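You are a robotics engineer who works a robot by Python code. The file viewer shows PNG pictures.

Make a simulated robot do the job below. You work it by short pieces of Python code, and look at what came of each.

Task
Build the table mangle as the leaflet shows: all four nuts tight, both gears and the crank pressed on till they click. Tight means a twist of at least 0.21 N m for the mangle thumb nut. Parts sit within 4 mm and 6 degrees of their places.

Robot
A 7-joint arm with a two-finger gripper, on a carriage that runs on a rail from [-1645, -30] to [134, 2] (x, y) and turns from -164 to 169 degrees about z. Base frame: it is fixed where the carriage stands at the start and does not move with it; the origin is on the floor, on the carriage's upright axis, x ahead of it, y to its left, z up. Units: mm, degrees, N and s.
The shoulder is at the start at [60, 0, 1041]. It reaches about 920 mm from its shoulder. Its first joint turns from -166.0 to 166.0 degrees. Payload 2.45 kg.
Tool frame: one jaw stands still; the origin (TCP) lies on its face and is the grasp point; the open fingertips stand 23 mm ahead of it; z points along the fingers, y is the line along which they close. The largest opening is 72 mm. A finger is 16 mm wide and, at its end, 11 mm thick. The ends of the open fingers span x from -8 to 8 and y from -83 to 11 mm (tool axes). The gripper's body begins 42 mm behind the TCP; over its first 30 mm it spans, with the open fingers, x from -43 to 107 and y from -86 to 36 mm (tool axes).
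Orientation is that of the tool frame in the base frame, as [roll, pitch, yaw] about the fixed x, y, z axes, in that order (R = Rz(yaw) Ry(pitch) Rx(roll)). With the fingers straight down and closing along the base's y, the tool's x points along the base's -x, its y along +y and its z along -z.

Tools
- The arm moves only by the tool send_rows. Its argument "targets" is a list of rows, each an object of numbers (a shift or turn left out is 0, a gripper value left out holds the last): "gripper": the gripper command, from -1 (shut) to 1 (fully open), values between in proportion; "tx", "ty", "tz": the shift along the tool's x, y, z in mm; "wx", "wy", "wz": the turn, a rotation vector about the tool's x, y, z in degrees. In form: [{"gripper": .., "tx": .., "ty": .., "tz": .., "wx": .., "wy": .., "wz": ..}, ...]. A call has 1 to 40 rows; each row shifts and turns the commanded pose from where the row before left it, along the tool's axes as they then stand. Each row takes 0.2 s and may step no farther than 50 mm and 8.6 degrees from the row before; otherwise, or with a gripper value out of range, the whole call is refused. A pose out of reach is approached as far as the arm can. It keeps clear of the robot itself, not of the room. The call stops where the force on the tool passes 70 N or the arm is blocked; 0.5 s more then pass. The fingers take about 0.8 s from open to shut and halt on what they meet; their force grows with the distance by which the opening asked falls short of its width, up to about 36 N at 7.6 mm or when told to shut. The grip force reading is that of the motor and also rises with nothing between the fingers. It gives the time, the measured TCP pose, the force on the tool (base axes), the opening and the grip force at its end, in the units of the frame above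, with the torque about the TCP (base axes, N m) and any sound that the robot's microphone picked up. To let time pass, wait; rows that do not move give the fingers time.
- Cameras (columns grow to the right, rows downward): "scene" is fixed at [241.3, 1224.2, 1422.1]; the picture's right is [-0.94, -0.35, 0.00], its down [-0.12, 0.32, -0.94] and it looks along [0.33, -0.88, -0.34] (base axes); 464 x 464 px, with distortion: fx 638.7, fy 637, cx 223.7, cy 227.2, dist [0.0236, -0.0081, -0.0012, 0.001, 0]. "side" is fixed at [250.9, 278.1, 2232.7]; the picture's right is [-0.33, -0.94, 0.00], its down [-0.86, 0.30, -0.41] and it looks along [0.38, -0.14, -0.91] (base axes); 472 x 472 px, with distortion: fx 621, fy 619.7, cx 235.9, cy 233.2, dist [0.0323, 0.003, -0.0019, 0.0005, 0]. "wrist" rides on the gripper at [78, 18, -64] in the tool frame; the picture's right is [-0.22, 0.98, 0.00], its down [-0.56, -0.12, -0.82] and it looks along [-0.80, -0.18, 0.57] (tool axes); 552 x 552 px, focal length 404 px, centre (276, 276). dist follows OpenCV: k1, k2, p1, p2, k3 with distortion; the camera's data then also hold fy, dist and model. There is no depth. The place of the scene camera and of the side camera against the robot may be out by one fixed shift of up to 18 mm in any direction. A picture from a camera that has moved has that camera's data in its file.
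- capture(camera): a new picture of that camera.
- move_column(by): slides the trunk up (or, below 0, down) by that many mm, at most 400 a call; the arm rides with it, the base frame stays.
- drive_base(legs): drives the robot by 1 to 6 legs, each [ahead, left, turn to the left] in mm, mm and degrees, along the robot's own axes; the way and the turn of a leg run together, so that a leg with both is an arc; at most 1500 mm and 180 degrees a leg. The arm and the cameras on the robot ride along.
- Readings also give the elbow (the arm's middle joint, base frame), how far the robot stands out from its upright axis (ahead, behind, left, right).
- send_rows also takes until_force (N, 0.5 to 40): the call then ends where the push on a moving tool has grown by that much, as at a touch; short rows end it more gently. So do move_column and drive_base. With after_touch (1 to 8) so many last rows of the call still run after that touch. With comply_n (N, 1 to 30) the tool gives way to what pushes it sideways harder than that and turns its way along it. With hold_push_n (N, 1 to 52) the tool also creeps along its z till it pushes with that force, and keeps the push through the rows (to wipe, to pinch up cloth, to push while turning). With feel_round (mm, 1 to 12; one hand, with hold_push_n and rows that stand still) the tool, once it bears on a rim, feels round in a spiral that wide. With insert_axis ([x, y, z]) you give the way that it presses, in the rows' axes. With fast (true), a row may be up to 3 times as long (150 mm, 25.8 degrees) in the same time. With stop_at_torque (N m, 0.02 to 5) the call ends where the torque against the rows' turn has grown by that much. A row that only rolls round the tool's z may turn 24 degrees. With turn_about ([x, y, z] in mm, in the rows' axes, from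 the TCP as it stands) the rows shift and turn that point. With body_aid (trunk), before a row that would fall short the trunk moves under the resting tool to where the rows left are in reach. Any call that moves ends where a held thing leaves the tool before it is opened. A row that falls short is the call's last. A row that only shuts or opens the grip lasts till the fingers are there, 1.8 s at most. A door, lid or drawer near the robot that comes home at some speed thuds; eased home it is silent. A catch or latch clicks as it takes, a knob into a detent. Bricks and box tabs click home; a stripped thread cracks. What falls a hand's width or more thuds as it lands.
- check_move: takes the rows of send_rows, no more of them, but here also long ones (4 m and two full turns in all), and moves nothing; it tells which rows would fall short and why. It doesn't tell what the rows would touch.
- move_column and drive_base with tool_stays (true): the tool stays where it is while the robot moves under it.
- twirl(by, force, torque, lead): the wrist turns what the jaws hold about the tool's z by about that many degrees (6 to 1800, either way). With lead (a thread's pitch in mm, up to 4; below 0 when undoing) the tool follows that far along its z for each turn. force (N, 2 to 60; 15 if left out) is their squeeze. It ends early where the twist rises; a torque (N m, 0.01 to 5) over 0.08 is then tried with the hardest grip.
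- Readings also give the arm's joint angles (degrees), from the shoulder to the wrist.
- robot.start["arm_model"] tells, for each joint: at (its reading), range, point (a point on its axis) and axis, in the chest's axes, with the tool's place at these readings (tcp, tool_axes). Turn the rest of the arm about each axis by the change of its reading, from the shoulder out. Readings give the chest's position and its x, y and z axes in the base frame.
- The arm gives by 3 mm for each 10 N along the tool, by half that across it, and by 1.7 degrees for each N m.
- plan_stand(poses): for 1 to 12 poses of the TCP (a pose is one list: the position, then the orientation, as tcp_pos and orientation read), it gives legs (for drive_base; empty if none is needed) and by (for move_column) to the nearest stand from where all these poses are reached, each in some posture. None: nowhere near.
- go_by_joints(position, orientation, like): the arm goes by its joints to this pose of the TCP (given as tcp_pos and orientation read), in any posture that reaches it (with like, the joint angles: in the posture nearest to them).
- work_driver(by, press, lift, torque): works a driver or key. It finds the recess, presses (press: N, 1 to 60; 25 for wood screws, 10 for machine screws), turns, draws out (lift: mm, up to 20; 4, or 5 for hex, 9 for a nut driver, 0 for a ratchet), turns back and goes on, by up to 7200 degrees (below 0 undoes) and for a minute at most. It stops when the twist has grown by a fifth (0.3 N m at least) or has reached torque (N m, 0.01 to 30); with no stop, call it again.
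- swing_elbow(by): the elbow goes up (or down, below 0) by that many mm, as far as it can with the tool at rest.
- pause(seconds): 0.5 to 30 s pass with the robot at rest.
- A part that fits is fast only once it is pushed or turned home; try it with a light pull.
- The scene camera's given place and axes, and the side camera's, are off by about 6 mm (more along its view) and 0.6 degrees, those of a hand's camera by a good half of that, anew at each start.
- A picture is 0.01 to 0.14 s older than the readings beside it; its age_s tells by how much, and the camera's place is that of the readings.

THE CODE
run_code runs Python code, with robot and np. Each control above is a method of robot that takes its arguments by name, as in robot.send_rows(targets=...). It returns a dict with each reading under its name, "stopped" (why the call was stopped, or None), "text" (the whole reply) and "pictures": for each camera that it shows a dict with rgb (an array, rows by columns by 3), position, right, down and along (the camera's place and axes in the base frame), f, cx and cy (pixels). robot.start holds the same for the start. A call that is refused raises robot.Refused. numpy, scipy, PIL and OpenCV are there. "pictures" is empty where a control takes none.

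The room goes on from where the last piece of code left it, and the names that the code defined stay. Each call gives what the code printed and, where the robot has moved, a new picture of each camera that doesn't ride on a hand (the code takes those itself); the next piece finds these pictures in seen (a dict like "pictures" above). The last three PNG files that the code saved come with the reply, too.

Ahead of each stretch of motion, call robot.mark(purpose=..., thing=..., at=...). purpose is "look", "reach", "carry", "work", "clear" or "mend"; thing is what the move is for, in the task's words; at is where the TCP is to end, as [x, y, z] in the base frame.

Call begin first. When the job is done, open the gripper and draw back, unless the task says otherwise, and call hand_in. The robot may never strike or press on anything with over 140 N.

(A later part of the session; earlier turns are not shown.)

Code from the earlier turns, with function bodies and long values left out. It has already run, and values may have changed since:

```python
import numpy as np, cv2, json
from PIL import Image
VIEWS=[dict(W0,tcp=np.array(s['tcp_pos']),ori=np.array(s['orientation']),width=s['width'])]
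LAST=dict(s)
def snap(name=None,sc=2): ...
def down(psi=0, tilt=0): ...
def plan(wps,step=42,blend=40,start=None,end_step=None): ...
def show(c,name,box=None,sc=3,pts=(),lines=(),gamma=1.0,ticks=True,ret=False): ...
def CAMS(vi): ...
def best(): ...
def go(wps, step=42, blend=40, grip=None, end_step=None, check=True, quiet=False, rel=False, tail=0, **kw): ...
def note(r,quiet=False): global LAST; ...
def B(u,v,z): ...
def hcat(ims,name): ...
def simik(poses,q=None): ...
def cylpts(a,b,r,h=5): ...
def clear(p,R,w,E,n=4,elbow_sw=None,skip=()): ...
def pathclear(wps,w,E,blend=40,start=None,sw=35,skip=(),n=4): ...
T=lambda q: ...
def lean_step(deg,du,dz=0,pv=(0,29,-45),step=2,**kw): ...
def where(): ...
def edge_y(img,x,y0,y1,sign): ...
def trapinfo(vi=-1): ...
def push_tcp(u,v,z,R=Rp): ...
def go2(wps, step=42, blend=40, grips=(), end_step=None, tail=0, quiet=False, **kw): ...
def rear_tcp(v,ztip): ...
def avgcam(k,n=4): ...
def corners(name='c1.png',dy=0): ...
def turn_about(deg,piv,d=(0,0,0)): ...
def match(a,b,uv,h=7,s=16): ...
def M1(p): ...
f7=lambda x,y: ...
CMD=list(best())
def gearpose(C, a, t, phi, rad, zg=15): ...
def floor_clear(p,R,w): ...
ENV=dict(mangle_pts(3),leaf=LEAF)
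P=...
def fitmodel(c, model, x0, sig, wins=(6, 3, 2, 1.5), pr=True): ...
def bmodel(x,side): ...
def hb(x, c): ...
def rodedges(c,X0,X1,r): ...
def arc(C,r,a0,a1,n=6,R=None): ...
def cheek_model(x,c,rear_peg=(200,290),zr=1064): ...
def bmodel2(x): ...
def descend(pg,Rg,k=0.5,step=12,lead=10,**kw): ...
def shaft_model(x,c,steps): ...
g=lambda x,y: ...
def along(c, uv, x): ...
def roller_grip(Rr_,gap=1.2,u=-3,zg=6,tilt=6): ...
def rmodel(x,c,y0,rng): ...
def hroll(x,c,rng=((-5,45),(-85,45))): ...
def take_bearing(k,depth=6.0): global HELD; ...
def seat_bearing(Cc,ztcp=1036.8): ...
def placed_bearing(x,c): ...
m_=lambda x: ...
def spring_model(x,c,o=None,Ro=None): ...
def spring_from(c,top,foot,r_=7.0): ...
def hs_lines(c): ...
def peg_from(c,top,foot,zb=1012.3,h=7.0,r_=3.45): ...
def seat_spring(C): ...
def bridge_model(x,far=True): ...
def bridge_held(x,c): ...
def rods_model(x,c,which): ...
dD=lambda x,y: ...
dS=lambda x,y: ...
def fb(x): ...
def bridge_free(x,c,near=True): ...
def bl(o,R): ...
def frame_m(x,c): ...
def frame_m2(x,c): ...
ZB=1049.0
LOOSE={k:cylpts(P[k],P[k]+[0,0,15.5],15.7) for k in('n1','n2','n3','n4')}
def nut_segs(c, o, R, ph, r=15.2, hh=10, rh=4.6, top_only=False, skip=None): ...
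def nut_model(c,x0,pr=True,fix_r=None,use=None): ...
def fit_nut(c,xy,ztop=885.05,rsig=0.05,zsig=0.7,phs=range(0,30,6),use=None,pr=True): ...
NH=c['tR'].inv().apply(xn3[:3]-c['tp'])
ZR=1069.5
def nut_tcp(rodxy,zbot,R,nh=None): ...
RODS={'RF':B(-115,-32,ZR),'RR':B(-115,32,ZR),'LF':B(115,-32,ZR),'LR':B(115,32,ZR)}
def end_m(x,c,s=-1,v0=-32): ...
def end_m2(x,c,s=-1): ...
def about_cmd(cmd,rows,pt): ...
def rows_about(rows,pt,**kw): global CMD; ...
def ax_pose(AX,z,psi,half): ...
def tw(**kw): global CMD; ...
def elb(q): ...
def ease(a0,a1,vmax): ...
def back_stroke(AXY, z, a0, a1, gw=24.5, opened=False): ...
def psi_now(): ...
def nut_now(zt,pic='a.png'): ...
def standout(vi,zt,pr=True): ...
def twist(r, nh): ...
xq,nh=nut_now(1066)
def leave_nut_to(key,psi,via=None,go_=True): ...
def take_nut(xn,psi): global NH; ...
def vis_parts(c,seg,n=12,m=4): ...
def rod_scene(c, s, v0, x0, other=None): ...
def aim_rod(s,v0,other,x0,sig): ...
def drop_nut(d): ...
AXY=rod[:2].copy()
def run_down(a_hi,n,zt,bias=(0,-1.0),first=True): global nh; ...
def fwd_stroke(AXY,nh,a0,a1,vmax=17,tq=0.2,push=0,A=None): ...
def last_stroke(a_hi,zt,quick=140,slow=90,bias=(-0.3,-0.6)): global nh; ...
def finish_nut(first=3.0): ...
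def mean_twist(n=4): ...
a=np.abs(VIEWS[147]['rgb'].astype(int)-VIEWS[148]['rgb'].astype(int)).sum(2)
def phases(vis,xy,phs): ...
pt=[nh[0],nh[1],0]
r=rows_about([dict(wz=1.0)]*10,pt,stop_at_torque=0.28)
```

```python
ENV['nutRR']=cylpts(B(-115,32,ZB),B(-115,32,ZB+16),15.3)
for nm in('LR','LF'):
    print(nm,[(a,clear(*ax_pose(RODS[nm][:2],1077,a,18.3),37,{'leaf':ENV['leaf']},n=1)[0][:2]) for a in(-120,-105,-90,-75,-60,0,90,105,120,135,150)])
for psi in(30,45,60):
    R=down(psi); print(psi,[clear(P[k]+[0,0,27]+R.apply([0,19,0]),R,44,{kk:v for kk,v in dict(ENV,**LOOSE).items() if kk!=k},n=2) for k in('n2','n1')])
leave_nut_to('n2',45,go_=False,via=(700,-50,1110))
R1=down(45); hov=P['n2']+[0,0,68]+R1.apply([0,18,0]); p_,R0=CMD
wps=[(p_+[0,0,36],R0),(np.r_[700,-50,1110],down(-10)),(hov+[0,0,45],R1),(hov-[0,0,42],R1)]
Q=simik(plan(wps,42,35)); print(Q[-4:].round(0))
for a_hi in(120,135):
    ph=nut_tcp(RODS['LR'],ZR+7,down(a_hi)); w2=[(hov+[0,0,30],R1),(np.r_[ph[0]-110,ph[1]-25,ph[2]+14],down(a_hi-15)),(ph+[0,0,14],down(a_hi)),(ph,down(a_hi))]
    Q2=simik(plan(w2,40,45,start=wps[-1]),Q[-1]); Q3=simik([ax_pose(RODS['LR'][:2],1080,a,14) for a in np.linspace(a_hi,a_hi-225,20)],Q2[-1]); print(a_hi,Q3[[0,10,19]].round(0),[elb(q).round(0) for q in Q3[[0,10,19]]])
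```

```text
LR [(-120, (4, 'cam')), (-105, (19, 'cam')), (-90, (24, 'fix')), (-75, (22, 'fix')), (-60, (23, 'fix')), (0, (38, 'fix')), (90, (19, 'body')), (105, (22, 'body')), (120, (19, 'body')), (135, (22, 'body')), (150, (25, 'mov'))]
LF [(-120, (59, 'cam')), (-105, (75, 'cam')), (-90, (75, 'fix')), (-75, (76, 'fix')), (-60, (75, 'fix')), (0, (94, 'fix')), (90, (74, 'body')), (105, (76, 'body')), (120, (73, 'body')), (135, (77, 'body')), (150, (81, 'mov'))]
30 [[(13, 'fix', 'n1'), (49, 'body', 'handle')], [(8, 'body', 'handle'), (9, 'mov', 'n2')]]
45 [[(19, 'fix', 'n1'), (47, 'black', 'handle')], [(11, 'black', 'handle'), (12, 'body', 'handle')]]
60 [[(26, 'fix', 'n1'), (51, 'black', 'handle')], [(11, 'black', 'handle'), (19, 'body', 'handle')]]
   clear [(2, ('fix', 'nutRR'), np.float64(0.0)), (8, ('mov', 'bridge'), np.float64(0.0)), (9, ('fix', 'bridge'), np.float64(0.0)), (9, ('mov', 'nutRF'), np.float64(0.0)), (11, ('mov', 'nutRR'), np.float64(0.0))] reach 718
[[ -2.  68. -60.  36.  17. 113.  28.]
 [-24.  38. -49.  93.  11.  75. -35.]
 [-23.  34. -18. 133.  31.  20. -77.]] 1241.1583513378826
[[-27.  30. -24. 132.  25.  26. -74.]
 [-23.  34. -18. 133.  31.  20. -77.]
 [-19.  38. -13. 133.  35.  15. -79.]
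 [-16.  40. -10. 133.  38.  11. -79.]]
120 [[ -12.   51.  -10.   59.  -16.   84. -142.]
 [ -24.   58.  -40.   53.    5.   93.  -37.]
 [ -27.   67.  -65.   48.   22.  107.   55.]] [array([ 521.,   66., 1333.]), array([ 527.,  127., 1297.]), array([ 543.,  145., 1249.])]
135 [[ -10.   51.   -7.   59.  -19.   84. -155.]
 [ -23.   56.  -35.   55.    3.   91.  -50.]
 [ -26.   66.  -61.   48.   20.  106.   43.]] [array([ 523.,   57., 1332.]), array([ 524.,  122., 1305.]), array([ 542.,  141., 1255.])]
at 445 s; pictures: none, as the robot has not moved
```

```python
r=leave_nut_to('n2',52,via=(700,-50,1110))
snap(); c=CAMS(-1); xn,m=fit_nut(c,P['n2'][:2]); show(c,'a.png',sc=2,lines=m(xn),gamma=0.8)
S=avgcam('S'); show(S,'b.png',box=(165,140,222,185),sc=18)
```

```text
clear [(2, ('fix', 'nutRR'), np.float64(0.0)), (8, ('mov', 'bridge'), np.float64(0.0)), (9, ('fix', 'bridge'), np.float64(0.0)), (9, ('mov', 'nutRF'), np.float64(0.0)), (11, ('mov', 'nutRR'), np.float64(0.0))] reach 717
[[ -2.  68. -60.  36.  17. 113.  28.]
 [-24.  37. -47.  94.   9.  73. -41.]
 [-21.  34. -16. 133.  29.  19. -82.]] 1241.1508635260202
t 450.9 F [-0.1, 0.1, -0.3] T [0.01, -0.03, 0.01] w 44.0 gf 0.0 q [-20.8, 34.0, -15.6, 133.1, 26.7, 18.9, -79.8] stop None
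   at [552.5  53.3 938.8] cmd [552.4  53.7 937.5] dev [ 0.2 -0.4  1.3] [-0.08, 0.14, 0.34]
   to aim [ 0.2 -0.4  1.3] [-0.09, 0.15, 0.34] rows 23
view 150
nut [566.26, 43.39, 885.1, 10.26, 15.2, 10.12, 4.44] err 0.21 120 in tool [ -0.7 -17.   53.7]
at 451 s; pictures: scene, side, a.png, b.png
```

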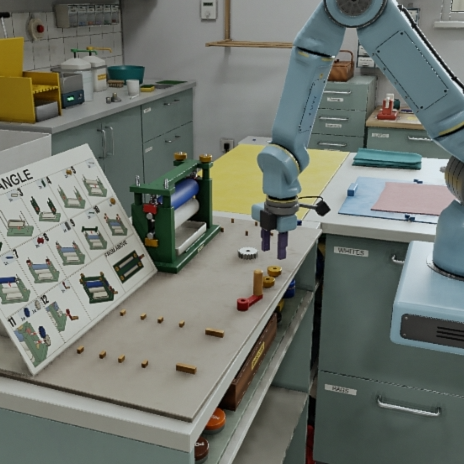

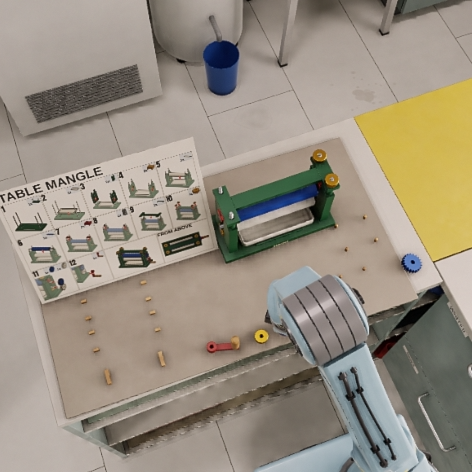

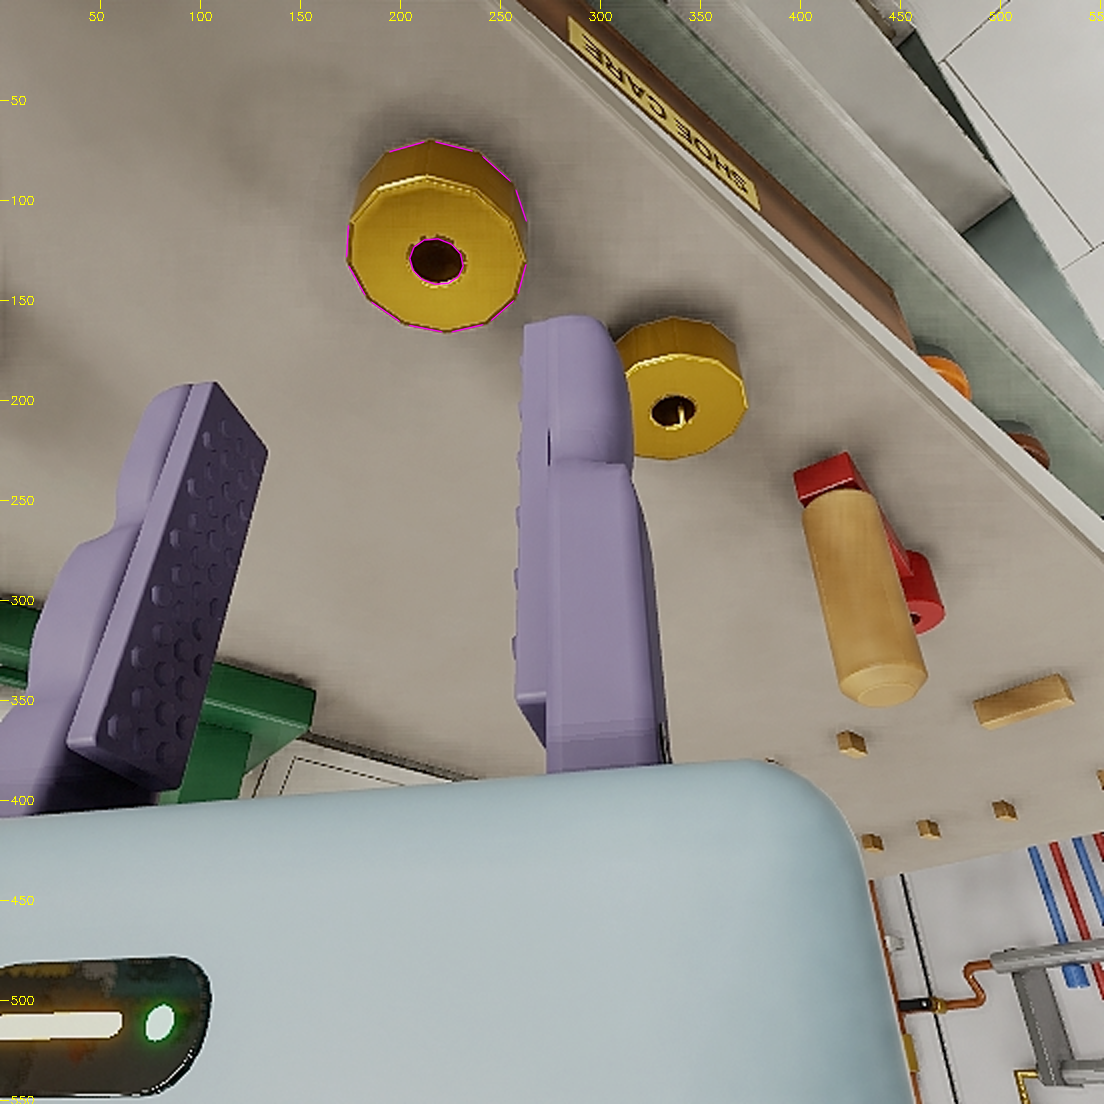

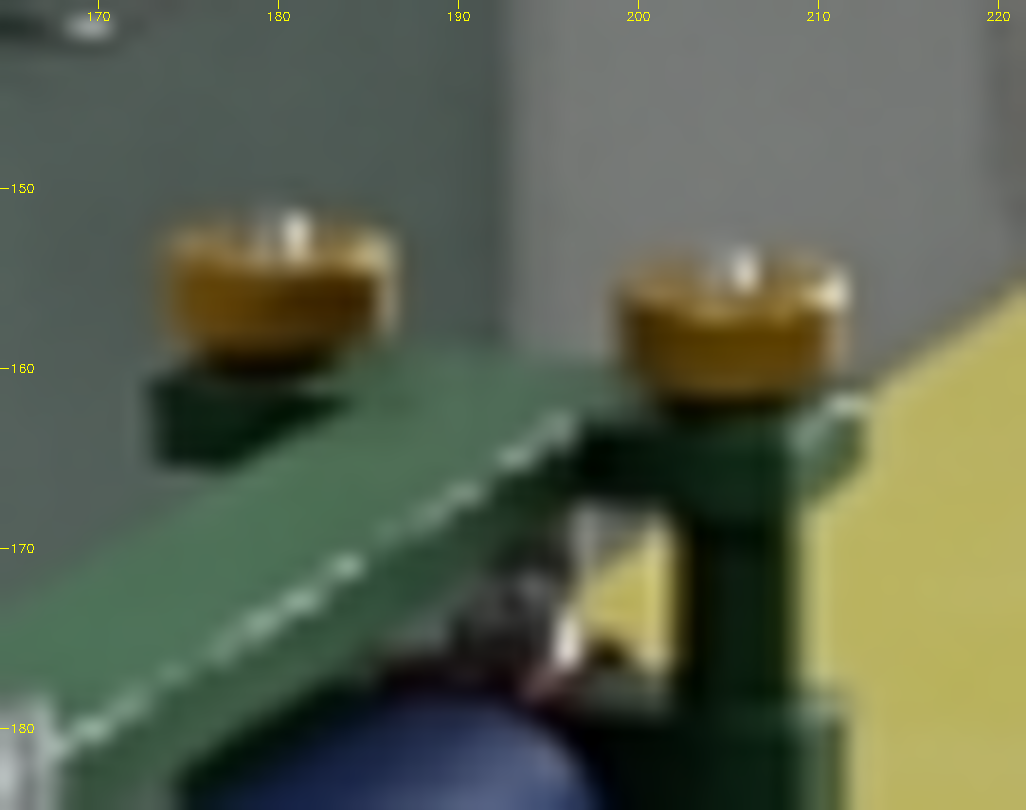

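```python
r=take_nut(xn,50); LOOSE.pop('n2')
assert 26<r['width']<30 and abs(NH[0])<3
a_hi=130; RODS['LR']=B(115,32,ZR)+[-0.3,-0.4,0]
ph=nut_tcp(RODS['LR'],ZR+7,down(a_hi)); p0=CMD[0]
wps=[(p0+[0,0,75],CMD[1]),(np.r_[ph[0]-115,ph[1]-22,ph[2]+14],down(a_hi-15)),(ph+[0,0,14],down(a_hi)),(ph,down(a_hi))]
d=pathclear(wps,28,dict(ENV,**LOOSE),blend=45,sw=None); assert d>12
robot.mark(purpose='carry',thing='thumb nut',at=ph.tolist())
r=go(wps,step=40,blend=45,end_step=5)
rod,nut,xr=aim_rod(1,32,(B(115,-32,0),4),np.r_[-0.5,-1.4,0,0.2,1.1,0.6,3.9],[2,2,1.0,.2,.5,.7,.1])
```

```text
t 452.7 F [-0.6, 0.3, -0.1] T [-0.03, -0.03, 0.02] w 28.4 gf 35.5 q [-15.4, 39.7, -9.2, 132.6, 31.8, 11.5, -79.3] stop None
   at [554.   52.9 898.9] cmd [554.8  53.1 896.8] dev [-0.8 -0.2  2.1] [-0.12, 0.18, 0.53]
view 151
nut [564.9, 43.65, 885.85, 8.58, 15.2, 10.17, 4.43] err 0.25 119 in tool [  0.2 -14.3  13. ]
   clear [(17, ('fix', 'rodL'), np.float64(1.0)), (17, ('mov', 'rodL'), np.float64(1.0)), (21, ('fix', 'n1'), np.float64(0.0)), (31, ('body', 'leaf'), np.float64(1.0))] reach 680
t 456.6 F [-0.8, 0.1, -0.5] T [-0.03, 0.01, -0.03] w 28.4 gf 35.9 q [-9.6, 49.5, -5.9, 56.7, -21.0, 88.0, -151.5] stop None
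   at [ 838.    82.8 1105.4] cmd [ 839.8   82.9 1105.2] dev [-1.7 -0.1  0.2] [0.17, 0.07, 0.14]
   to aim [-1.7 -0.1  0.2] [0.17, 0.07, 0.14] rows 17
view 152
fit [-1.26, -1.34, -0.54, 0.18, 1.09, 0.69, 3.92]
rod [ 850.1   92.2 1069. ] nut bottom [ 849.    92.  1076.7] d [ 1.1  0.3 -7.8]
at 457 s; pictures: scene, side, a.png
```

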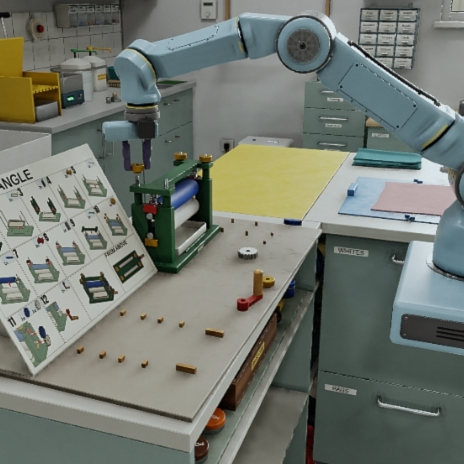

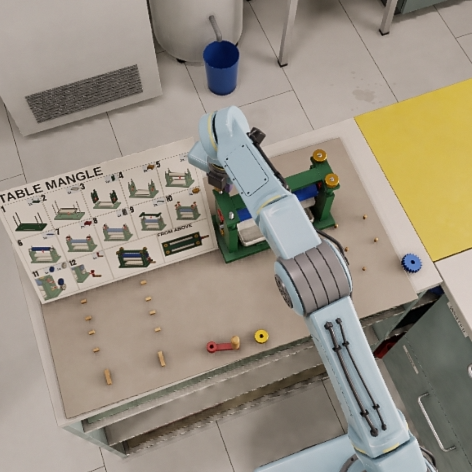

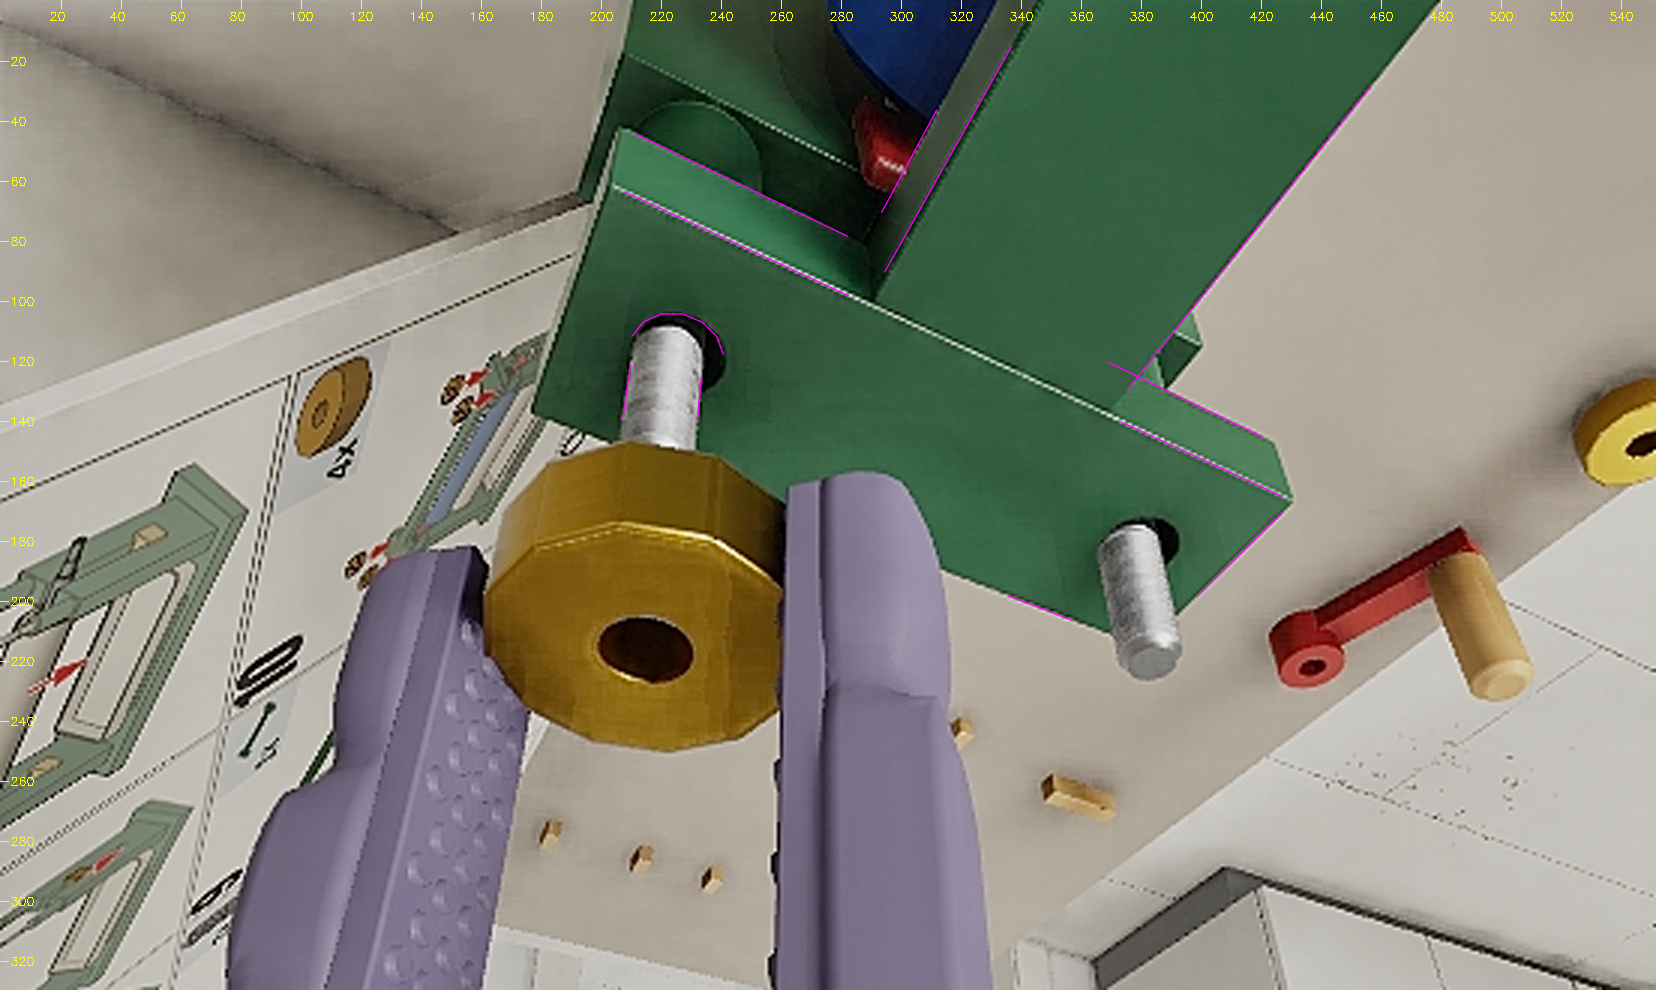

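```python
r=drop_nut(rod-nut); AXY=rod[:2].copy()+[0.3,0]; standout(-1,1069.2);
c=CAMS(-1); Lf=ENV['leaf']; print([(a,clear(*ax_pose(AXY,1077,a,18.3),37,{'leaf':Lf},n=1)[0][:2]) for a in(-95,-80,90,110,130)])
S=avgcam('S'); D=avgcam('D'); a=show(S,None,box=(60,60,200,240),sc=5,pts=Lf[Lf[:,2]>1125][:60],ret=True); b=show(D,None,box=(140,100,280,240),sc=6,pts=Lf[Lf[:,2]>1125][:60],ret=True); hcat([a,b],'b.png')
```

```text
t 459.0 F [0.1, 0.2, 0.8] T [0.01, 0.0, 0.01] w 26.8 gf 35.8 q [-9.6, 50.5, -5.3, 58.8, -19.8, 83.9, -150.0] stop stopped in row 10: the force on the tool changed by as much as was asked; the commanded pose now lies on the row's line, as far along as the tool got
   > stopped in row 10: the force on the tool changed by as much as was asked; the commanded pose now lies on the row's line, as far along as the tool got
   at [ 838.7   84.7 1081.7] cmd [ 840.9   83.2 1081.7] dev [-2.2  1.5  0. ] [0.12, -0.07, 0.62]
view 153
nut bottom [ 849.7   93.9 1053.1]
-1 stand-out [0.35, 3.15, -0.0, 0.0] 0.62 phase 17.3
[(-95, (26, 'fix')), (-80, (23, 'fix')), (90, (20, 'body')), (110, (22, 'body')), (130, (20, 'body'))]
at 459 s; pictures: scene, side, a.png, b.png
```

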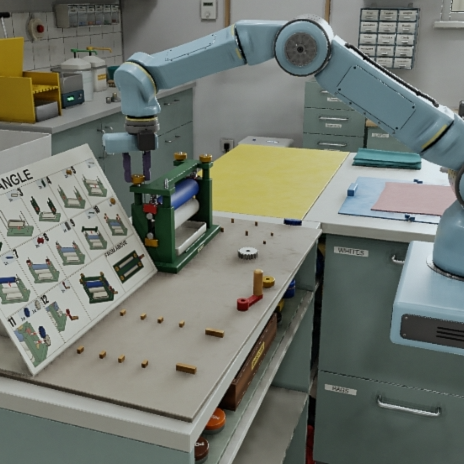

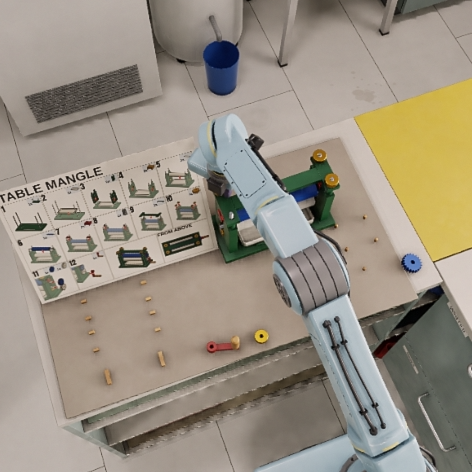

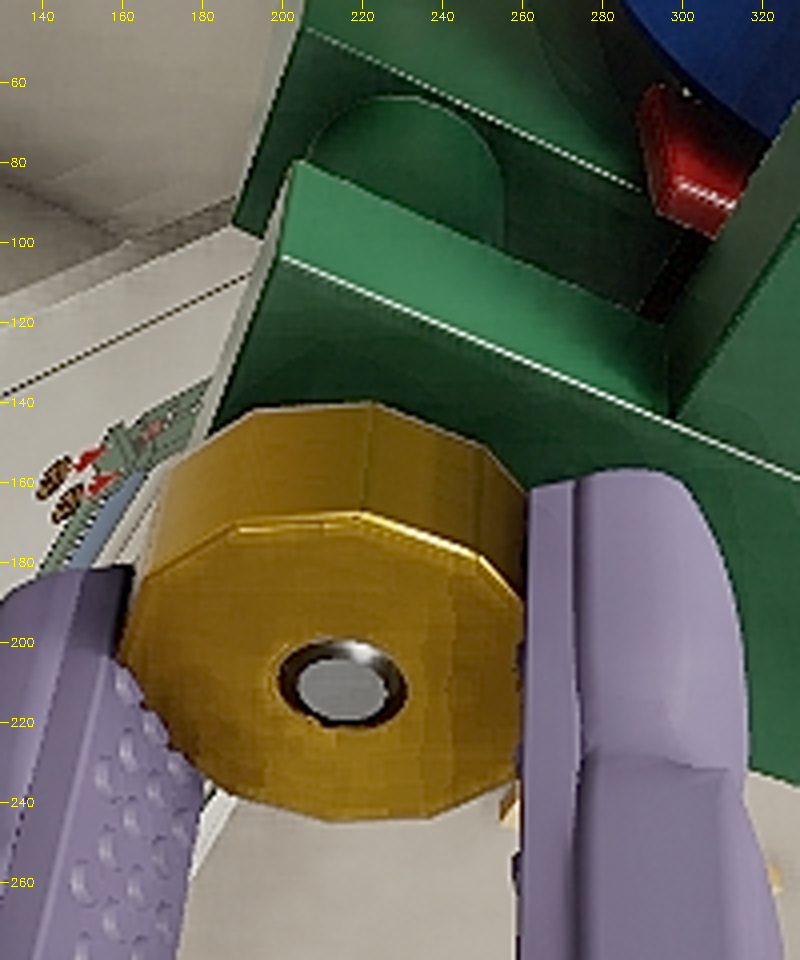

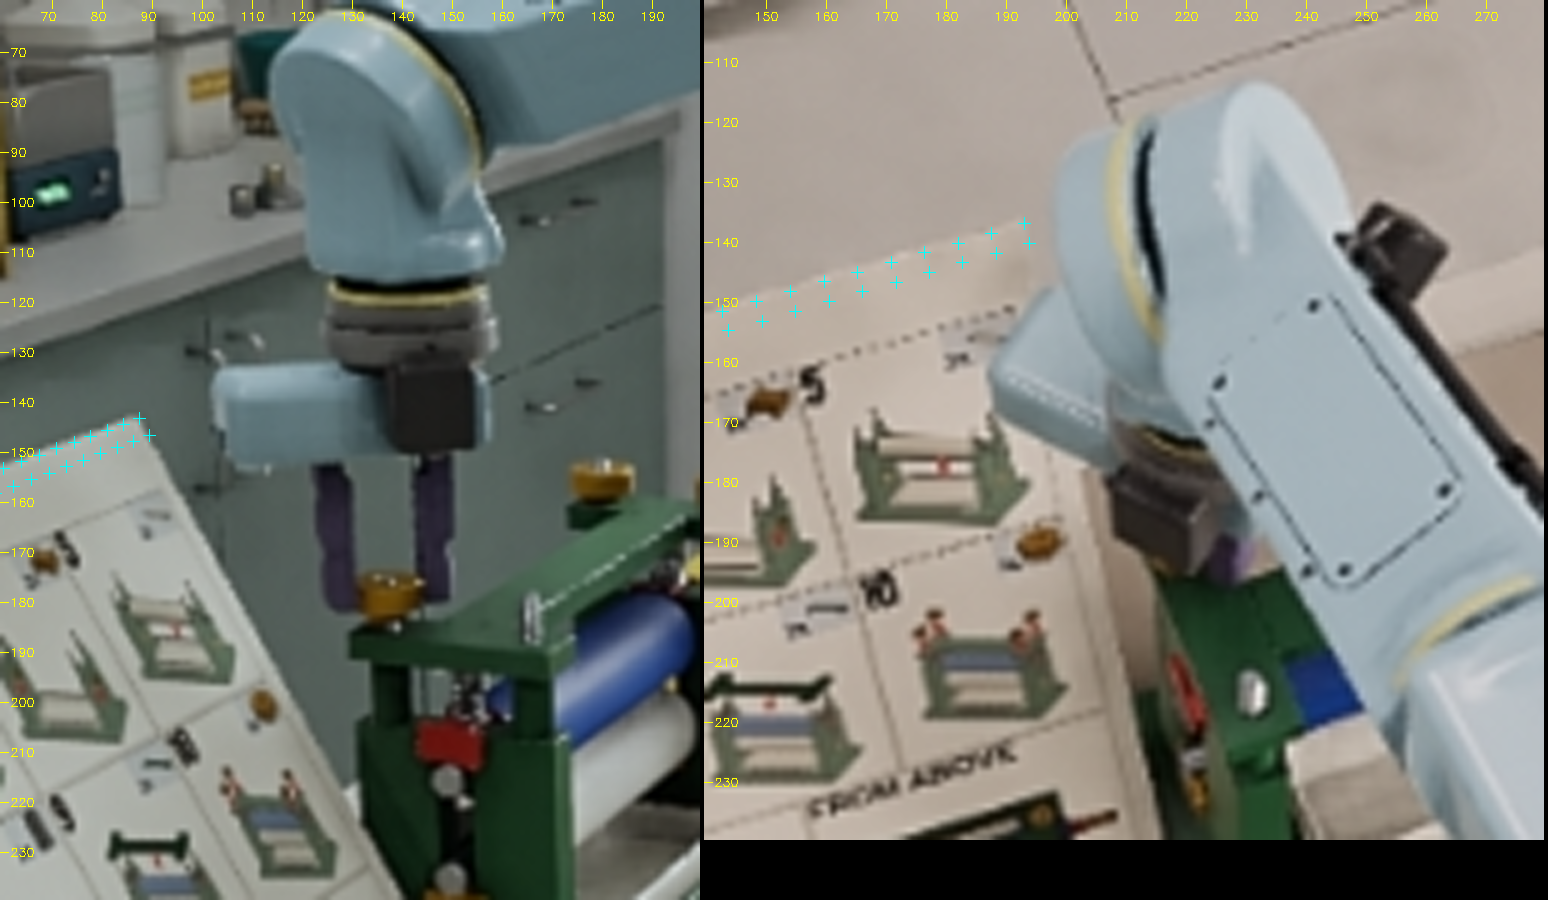

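```python
xq,nh=nut_now(1069.1); NH=nh.copy(); AXY=np.array([850.6,92.0])
zt=run_down(130,4,1069.1,bias=(0,-0.8))
```

```text
view 154
nut [850.45, 91.25, 1069.15, 17.21, 15.2, 10.26, 4.41] err 0.29 124 in tool [  2.7 -13.1  12.6]
t 462.3 F [9.4, 2.0, 3.1] T [-0.03, -0.01, 0.02] w 26.8 gf 35.9 q [-26.1, 64.9, -59.3, 48.3, 18.4, 104.3, 48.0] stop None
   at [ 863.8   89.1 1081.7] cmd [ 863.5   88.2 1080.1] dev [0.3 0.9 1.5] [-0.11, -0.02, 0.39]
view 155
nut [851.06, 92.74, 1069.03, 31.1, 15.21, 10.25, 4.41] err 0.36 126 in tool [  2.6 -13.   12.6]
-1 stand-out [1.22, 3.17, -0.0, 0.0] 0.68 phase 1.1
t 465.8 F [6.3, 4.7, -0.3] T [0.07, -0.01, 0.02] w 27.8 gf 14.5 q [-8.4, 50.4, -3.2, 59.4, -20.9, 83.1, -149.3] stop None
   at [ 839.4   83.4 1079.8] cmd [ 839.9   82.2 1080.6] dev [-0.5  1.2 -0.8] [0.44, -0.2, 0.86]
view 156
nut [851.02, 90.56, 1068.72, 32.28, 15.21, 10.22, 4.43] err 0.26 121 in tool [  2.3 -13.4  11.2]
t 469.2 F [9.9, 0.4, 0.1] T [0.05, -0.01, 0.01] w 27.2 gf 13.4 q [-26.3, 64.9, -59.2, 48.8, 18.9, 103.6, 48.2] stop None
   at [ 863.9   90.  1080.1] cmd [ 863.7   88.6 1079.8] dev [0.1 1.5 0.2] [0.05, -0.21, 0.28]
view 157
nut [850.86, 92.82, 1068.2, 17.66, 15.2, 10.34, 4.46] err 0.4 128 in tool [  1.7 -13.2  11.8]
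-1 stand-out [2.0, 3.17, -0.0, 0.0] 0.68 phase 17.7
t 472.8 F [8.5, 4.3, 2.6] T [0.07, -0.2, 0.02] w 27.6 gf 13.6 q [-8.6, 50.3, -3.5, 59.4, -20.9, 83.0, -149.4] stop None
   at [ 839.5   83.8 1080.1] cmd [ 839.9   82.2 1079.8] dev [-0.4  1.6  0.3] [0.24, -0.19, 0.8]
view 158
nut [850.83, 91.3, 1067.86, 17.59, 15.2, 10.3, 4.43] err 0.39 123 in tool [  1.7 -13.4  12.3]
t 476.5 F [4.5, 5.3, 4.5] T [0.06, -0.16, -0.08] w 27.3 gf 13.7 q [-26.0, 65.1, -59.3, 48.0, 18.8, 104.6, 47.8] stop None
   at [ 864.    91.  1079.7] cmd [ 863.8   89.1 1079.1] dev [0.1 1.9 0.6] [0.26, -0.05, 0.47]
view 159
nut [850.91, 93.76, 1067.37, 3.17, 15.21, 10.3, 4.45] err 0.35 119 in tool [  1.6 -13.2  12.3]
-1 stand-out [2.66, 3.16, -0.0, 0.0] 0.57 phase 3.2
t 480.3 F [6.1, 2.8, 0.4] T [0.06, 0.0, -0.05] w 27.3 gf 14.0 q [-8.5, 50.6, -3.3, 59.2, -21.0, 83.1, -148.9] stop None
   at [ 839.9   82.3 1078.3] cmd [ 839.9   82.2 1079.1] dev [ 0.   0.1 -0.7] [0.23, -0.16, 0.43]
view 160
nut [850.56, 90.45, 1067.3, 32.04, 15.21, 10.24, 4.45] err 0.32 118 in tool [  0.7 -13.4  11.1]
t 483.8 F [5.3, 2.5, 4.0] T [0.06, -0.16, -0.01] w 27.3 gf 13.4 q [-26.2, 65.1, -59.2, 48.4, 19.1, 103.9, 48.2] stop None
   at [ 864.3   91.7 1078.5] cmd [ 863.8   90.2 1078.3] dev [0.5 1.5 0.2] [0.22, -0.2, 0.38]
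view 161
nut [851.21, 92.96, 1066.79, 18.75, 15.2, 10.34, 4.45] err 0.4 109 in tool [  0.2 -13.2  11.6]
-1 stand-out [3.55, 3.17, -0.0, 0.0] 0.61 phase 18.8
at 484 s; pictures: scene, side, a.png
```

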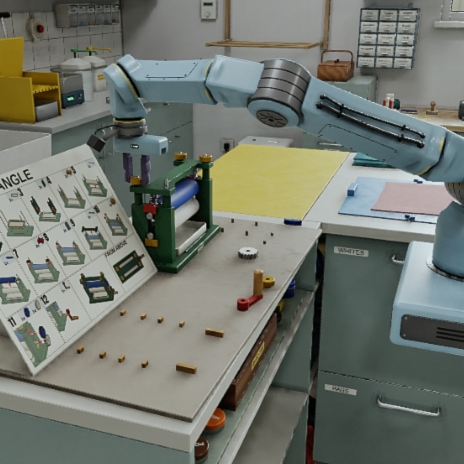

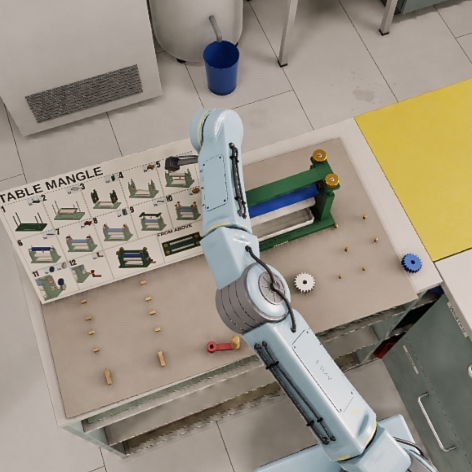

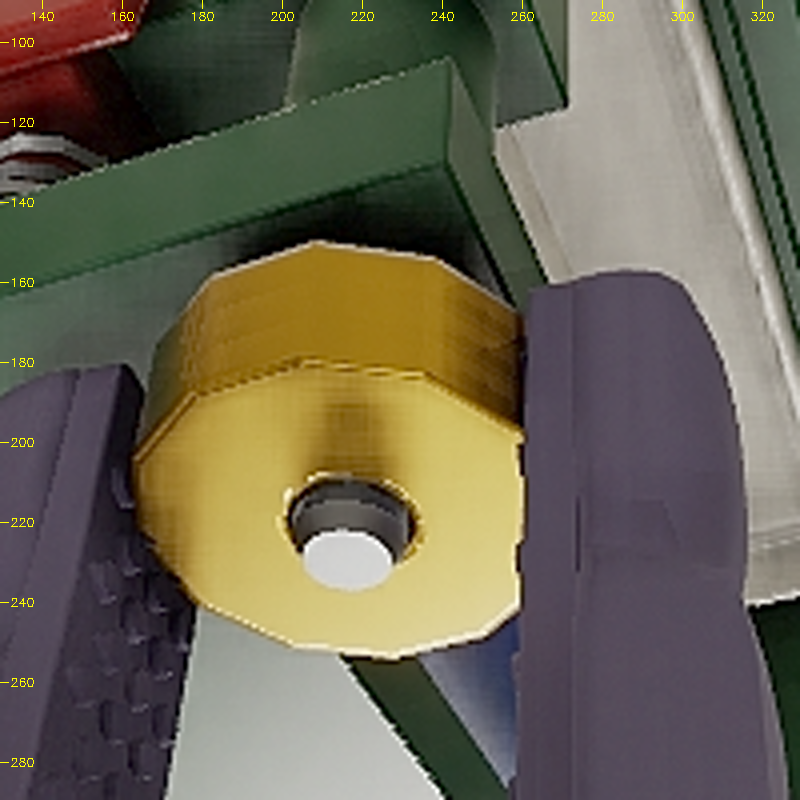

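```python
AXY=np.array([851.6,92.5])
def last_stroke(a_hi,zt,quick=168,bias=(0,-0.6)):
    global nh
    r=back_stroke(AXY+bias,zt+12.3,psi_now(),a_hi,gw=-1); xq,nh=nut_now(zt,None)
    A=np.r_[a_hi-quick*np.arange(1,21)/20,a_hi-quick-np.cumsum([5,3.5]+[2.2]*18)]
    r=fwd_stroke(AXY,nh,a_hi,None,vmax=8,tq=0.25,A=A); print('psi',round(psi_now(),1),'twist',round(twist(r,nh),2))
    xq,nh=nut_now(zt-0.7); standout(-1,zt-0.7); return r
r=last_stroke(130,zt)
```

```text
t 487.3 F [6.7, 3.2, -0.5] T [-0.07, -0.03, 0.0] w 27.3 gf 36.0 q [-8.5, 50.8, -3.5, 59.1, -20.8, 83.1, -149.3] stop None
   at [ 840.8   82.1 1075.8] cmd [ 840.9   82.9 1078.3] dev [-0.  -0.8 -2.4] [0.25, -0.01, 0.67]
view 162
nut [850.78, 90.87, 1066.51, 18.4, 15.2, 10.29, 4.44] err 0.35 115 in tool [ -0.1 -13.2   9.4]
t 495.4 F [-2.4, -0.9, 0.0] T [0.18, -0.19, -0.02] w 27.0 gf 36.0 q [-25.5, 63.3, -52.3, 48.7, 14.4, 100.4, 23.9] stop stopped in row 32: the torque grew by the amount asked; the commanded pose is now the measured one
   > stopped in row 32: the torque grew by the amount asked; the commanded pose is now the measured one
   (cmd reset to measured)
   at [ 862.9   98.3 1075.9] cmd [ 862.9   98.3 1075.9] dev [0. 0. 0.] [0.0, 0.0, 0.0]
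psi -66.1 twist -0.02
view 163
nut [851.1, 92.23, 1065.46, 2.86, 15.2, 10.18, 4.44] err 0.42 112 in tool [ -0.8 -13.3  10.4]
-1 stand-out [4.51, 3.18, -0.0, -0.0] 0.54 phase 2.9
at 495 s; pictures: scene, side, a.png
```

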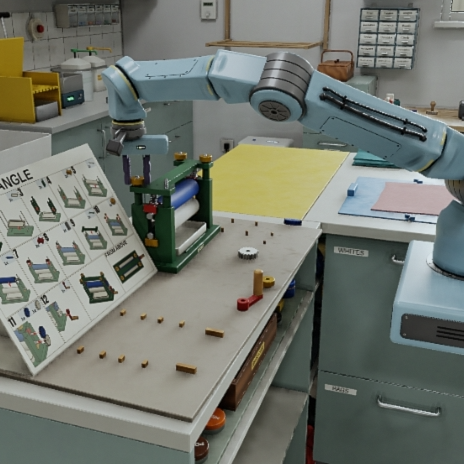

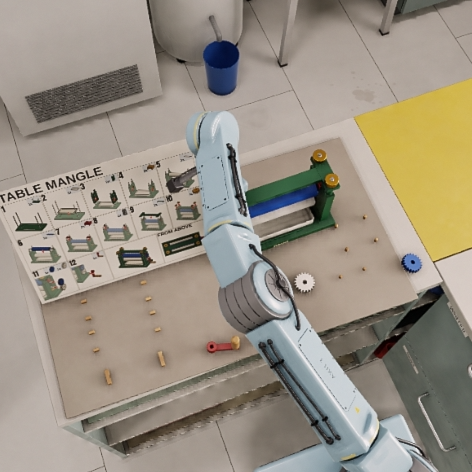

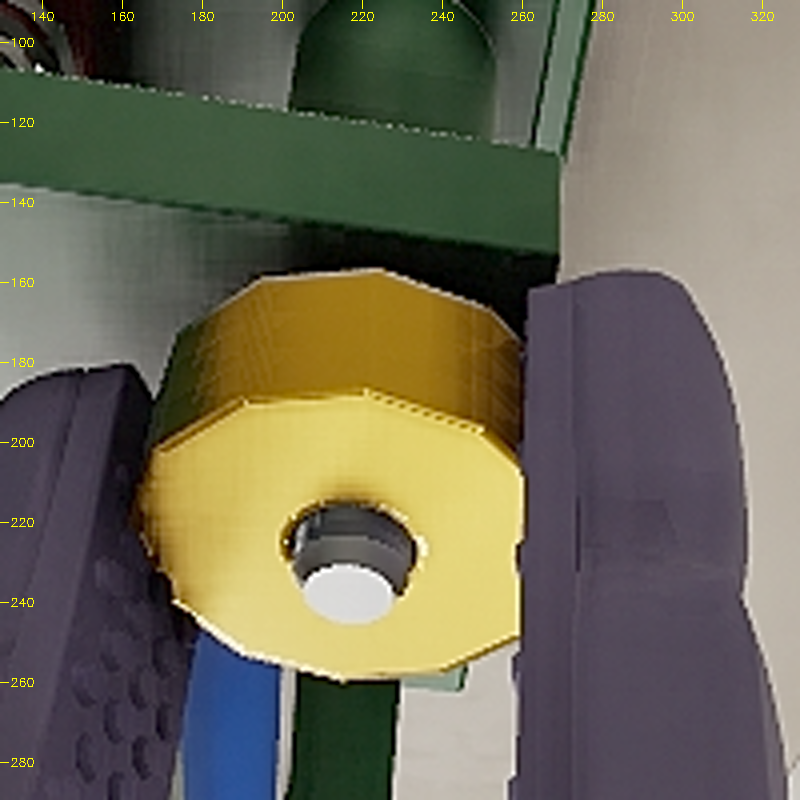

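```python
pt=[nh[0],nh[1],0]
r=rows_about([dict(wz=1.0)]*14,pt,stop_at_torque=0.40); print(psi_now(),twist(r,nh))
snap(); phases([163,-1],AXY,[-6,-2,2])
```

```text
t 498.7 F [1.2, 0.6, -0.1] T [0.15, -0.23, -0.11] w 27.0 gf 35.8 q [-25.5, 63.7, -53.4, 48.5, 15.2, 101.1, 29.2] stop stopped in row 9: the torque grew by the amount asked; the commanded pose is now the measured one
   > stopped in row 9: the torque grew by the amount asked; the commanded pose is now the measured one
   at [ 864.1   97.9 1075.6] cmd [ 864.1   97.9 1075.6] dev [0. 0. 0.] [0.0, 0.0, 0.0]
-72.12679836653878 -0.10830829667374295
view 164
163 hand -66.12 nut 1.88 nut-hand 8.0
-1 hand -72.13 nut 25.18 nut-hand 7.3
at 499 s; pictures: scene, side
```

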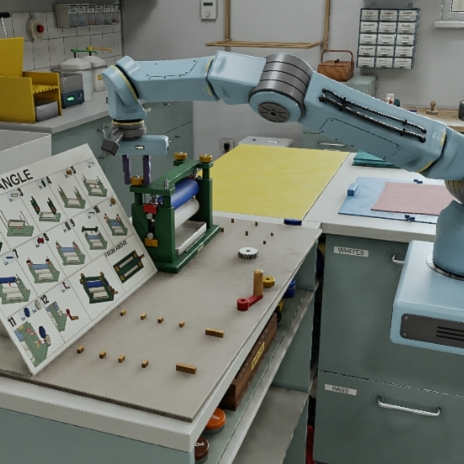

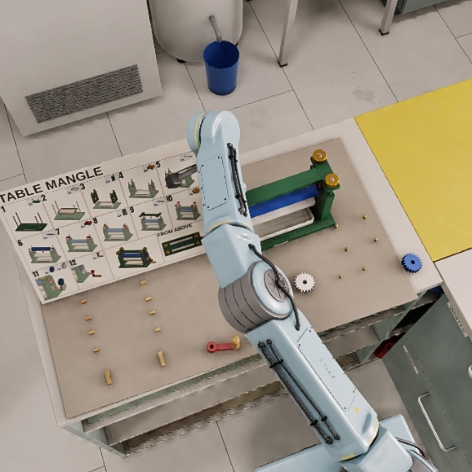

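```python
ENV['nutLR']=cylpts(B(115,32,ZB),B(115,32,ZB+16),15.3)
r=leave_nut_to('n1',62,via=(705,90,1110))
snap(); c=CAMS(-1); xn,m=fit_nut(c,P['n1'][:2]); show(c,'a.png',sc=2,lines=m(xn),gamma=0.8)
R=down(62); print(clear(np.r_[xn[:2],895]+R.apply([0,19,0]),R,44,{'h':ENV['handle']}))
```

```text
clear [(3, ('fix', 'nutLR'), np.float64(0.0)), (8, ('fix', 'bridge'), np.float64(0.0)), (8, ('mov', 'bridge'), np.float64(0.0)), (11, ('mov', 'nutLR'), np.float64(0.0)), (14, ('fix', 'rodL'), np.float64(0.0))] reach 707
[[-24.  64. -53.  43.  13. 106.  29.]
 [-35.  37. -40.  91.   5.  73. -33.]
 [-26.  34. -12. 132.  21.  19. -75.]] 1265.0859734801409
t 504.3 F [-0.7, -0.4, 0.2] T [-0.01, 0.0, -0.01] w 43.9 gf 0.1 q [-25.0, 33.8, -11.0, 132.3, 18.8, 18.1, -73.5] stop None
   at [546.4 104.7 938.1] cmd [548.4 110.1 937.5] dev [-2.1 -5.5  0.6] [0.09, -0.01, 0.28]
   to aim [-2.1 -5.5  0.6] [0.08, -0.01, 0.28] rows 22
view 165
nut [564.64, 98.48, 884.93, 17.16, 15.2, 10.09, 4.45] err 0.39 108 in tool [ -3.  -19.1  53.1]
[(10, 'black', 'h'), (22, 'body', 'h'), (37, 'fix', 'h'), (47, 'flange', 'h')]
at 504 s; pictures: scene, side, a.png
```

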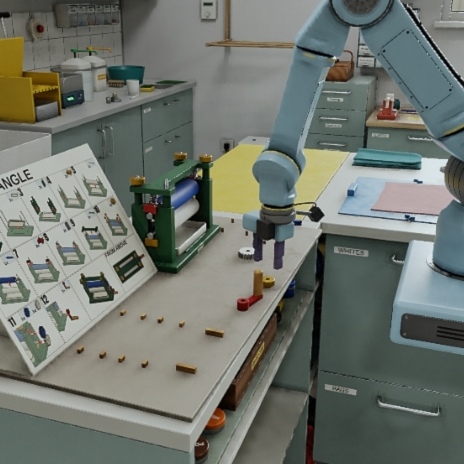

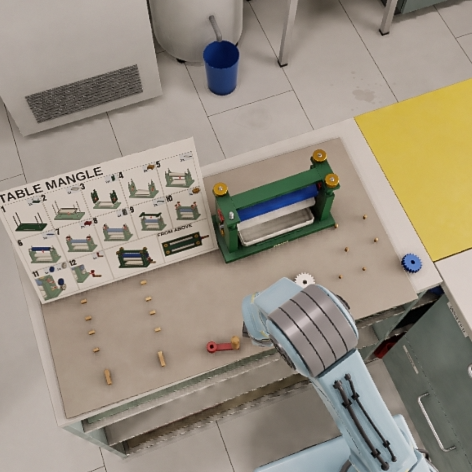

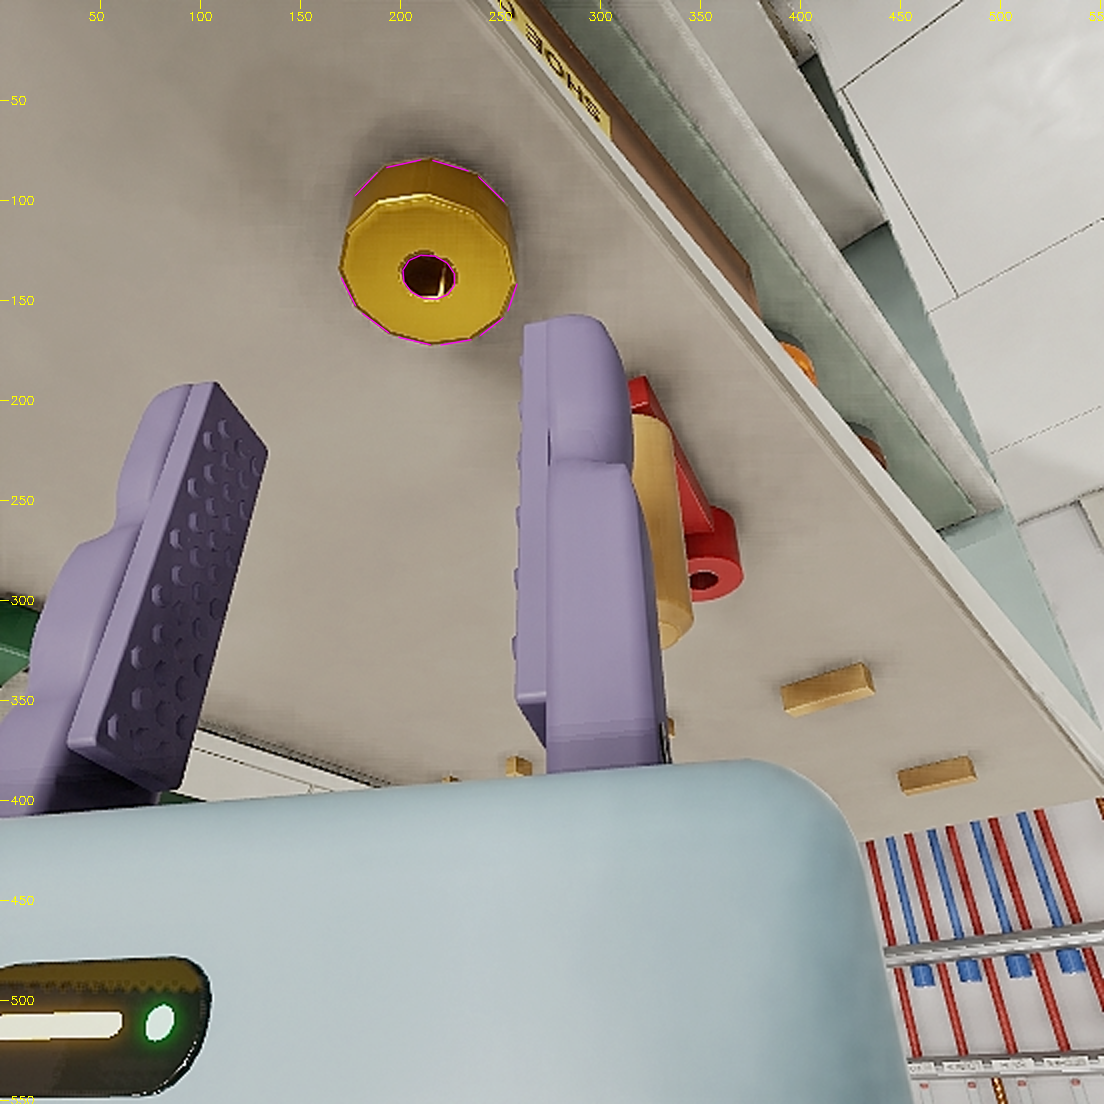

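```python
CMD=[best()[0]-np.array([-0.3,-0.5,0.3]),CMD[1]]
r=take_nut(xn,62); LOOSE.pop('n1')
```

```text
t 506.0 F [0.5, 0.4, -0.8] T [-0.02, 0.0, -0.01] w 28.6 gf 35.8 q [-21.2, 40.3, -6.3, 131.0, 21.8, 11.4, -73.0] stop None
   at [551.8 107.6 896.2] cmd [551.7 105.7 896.8] dev [ 0.   1.9 -0.6] [0.14, 0.06, 0.26]
view 166
nut [563.73, 99.78, 884.61, 13.77, 15.2, 10.21, 4.43] err 0.3 132 in tool [  1.4 -14.3  11.6]
at 506 s; pictures: scene, side, a.png
```

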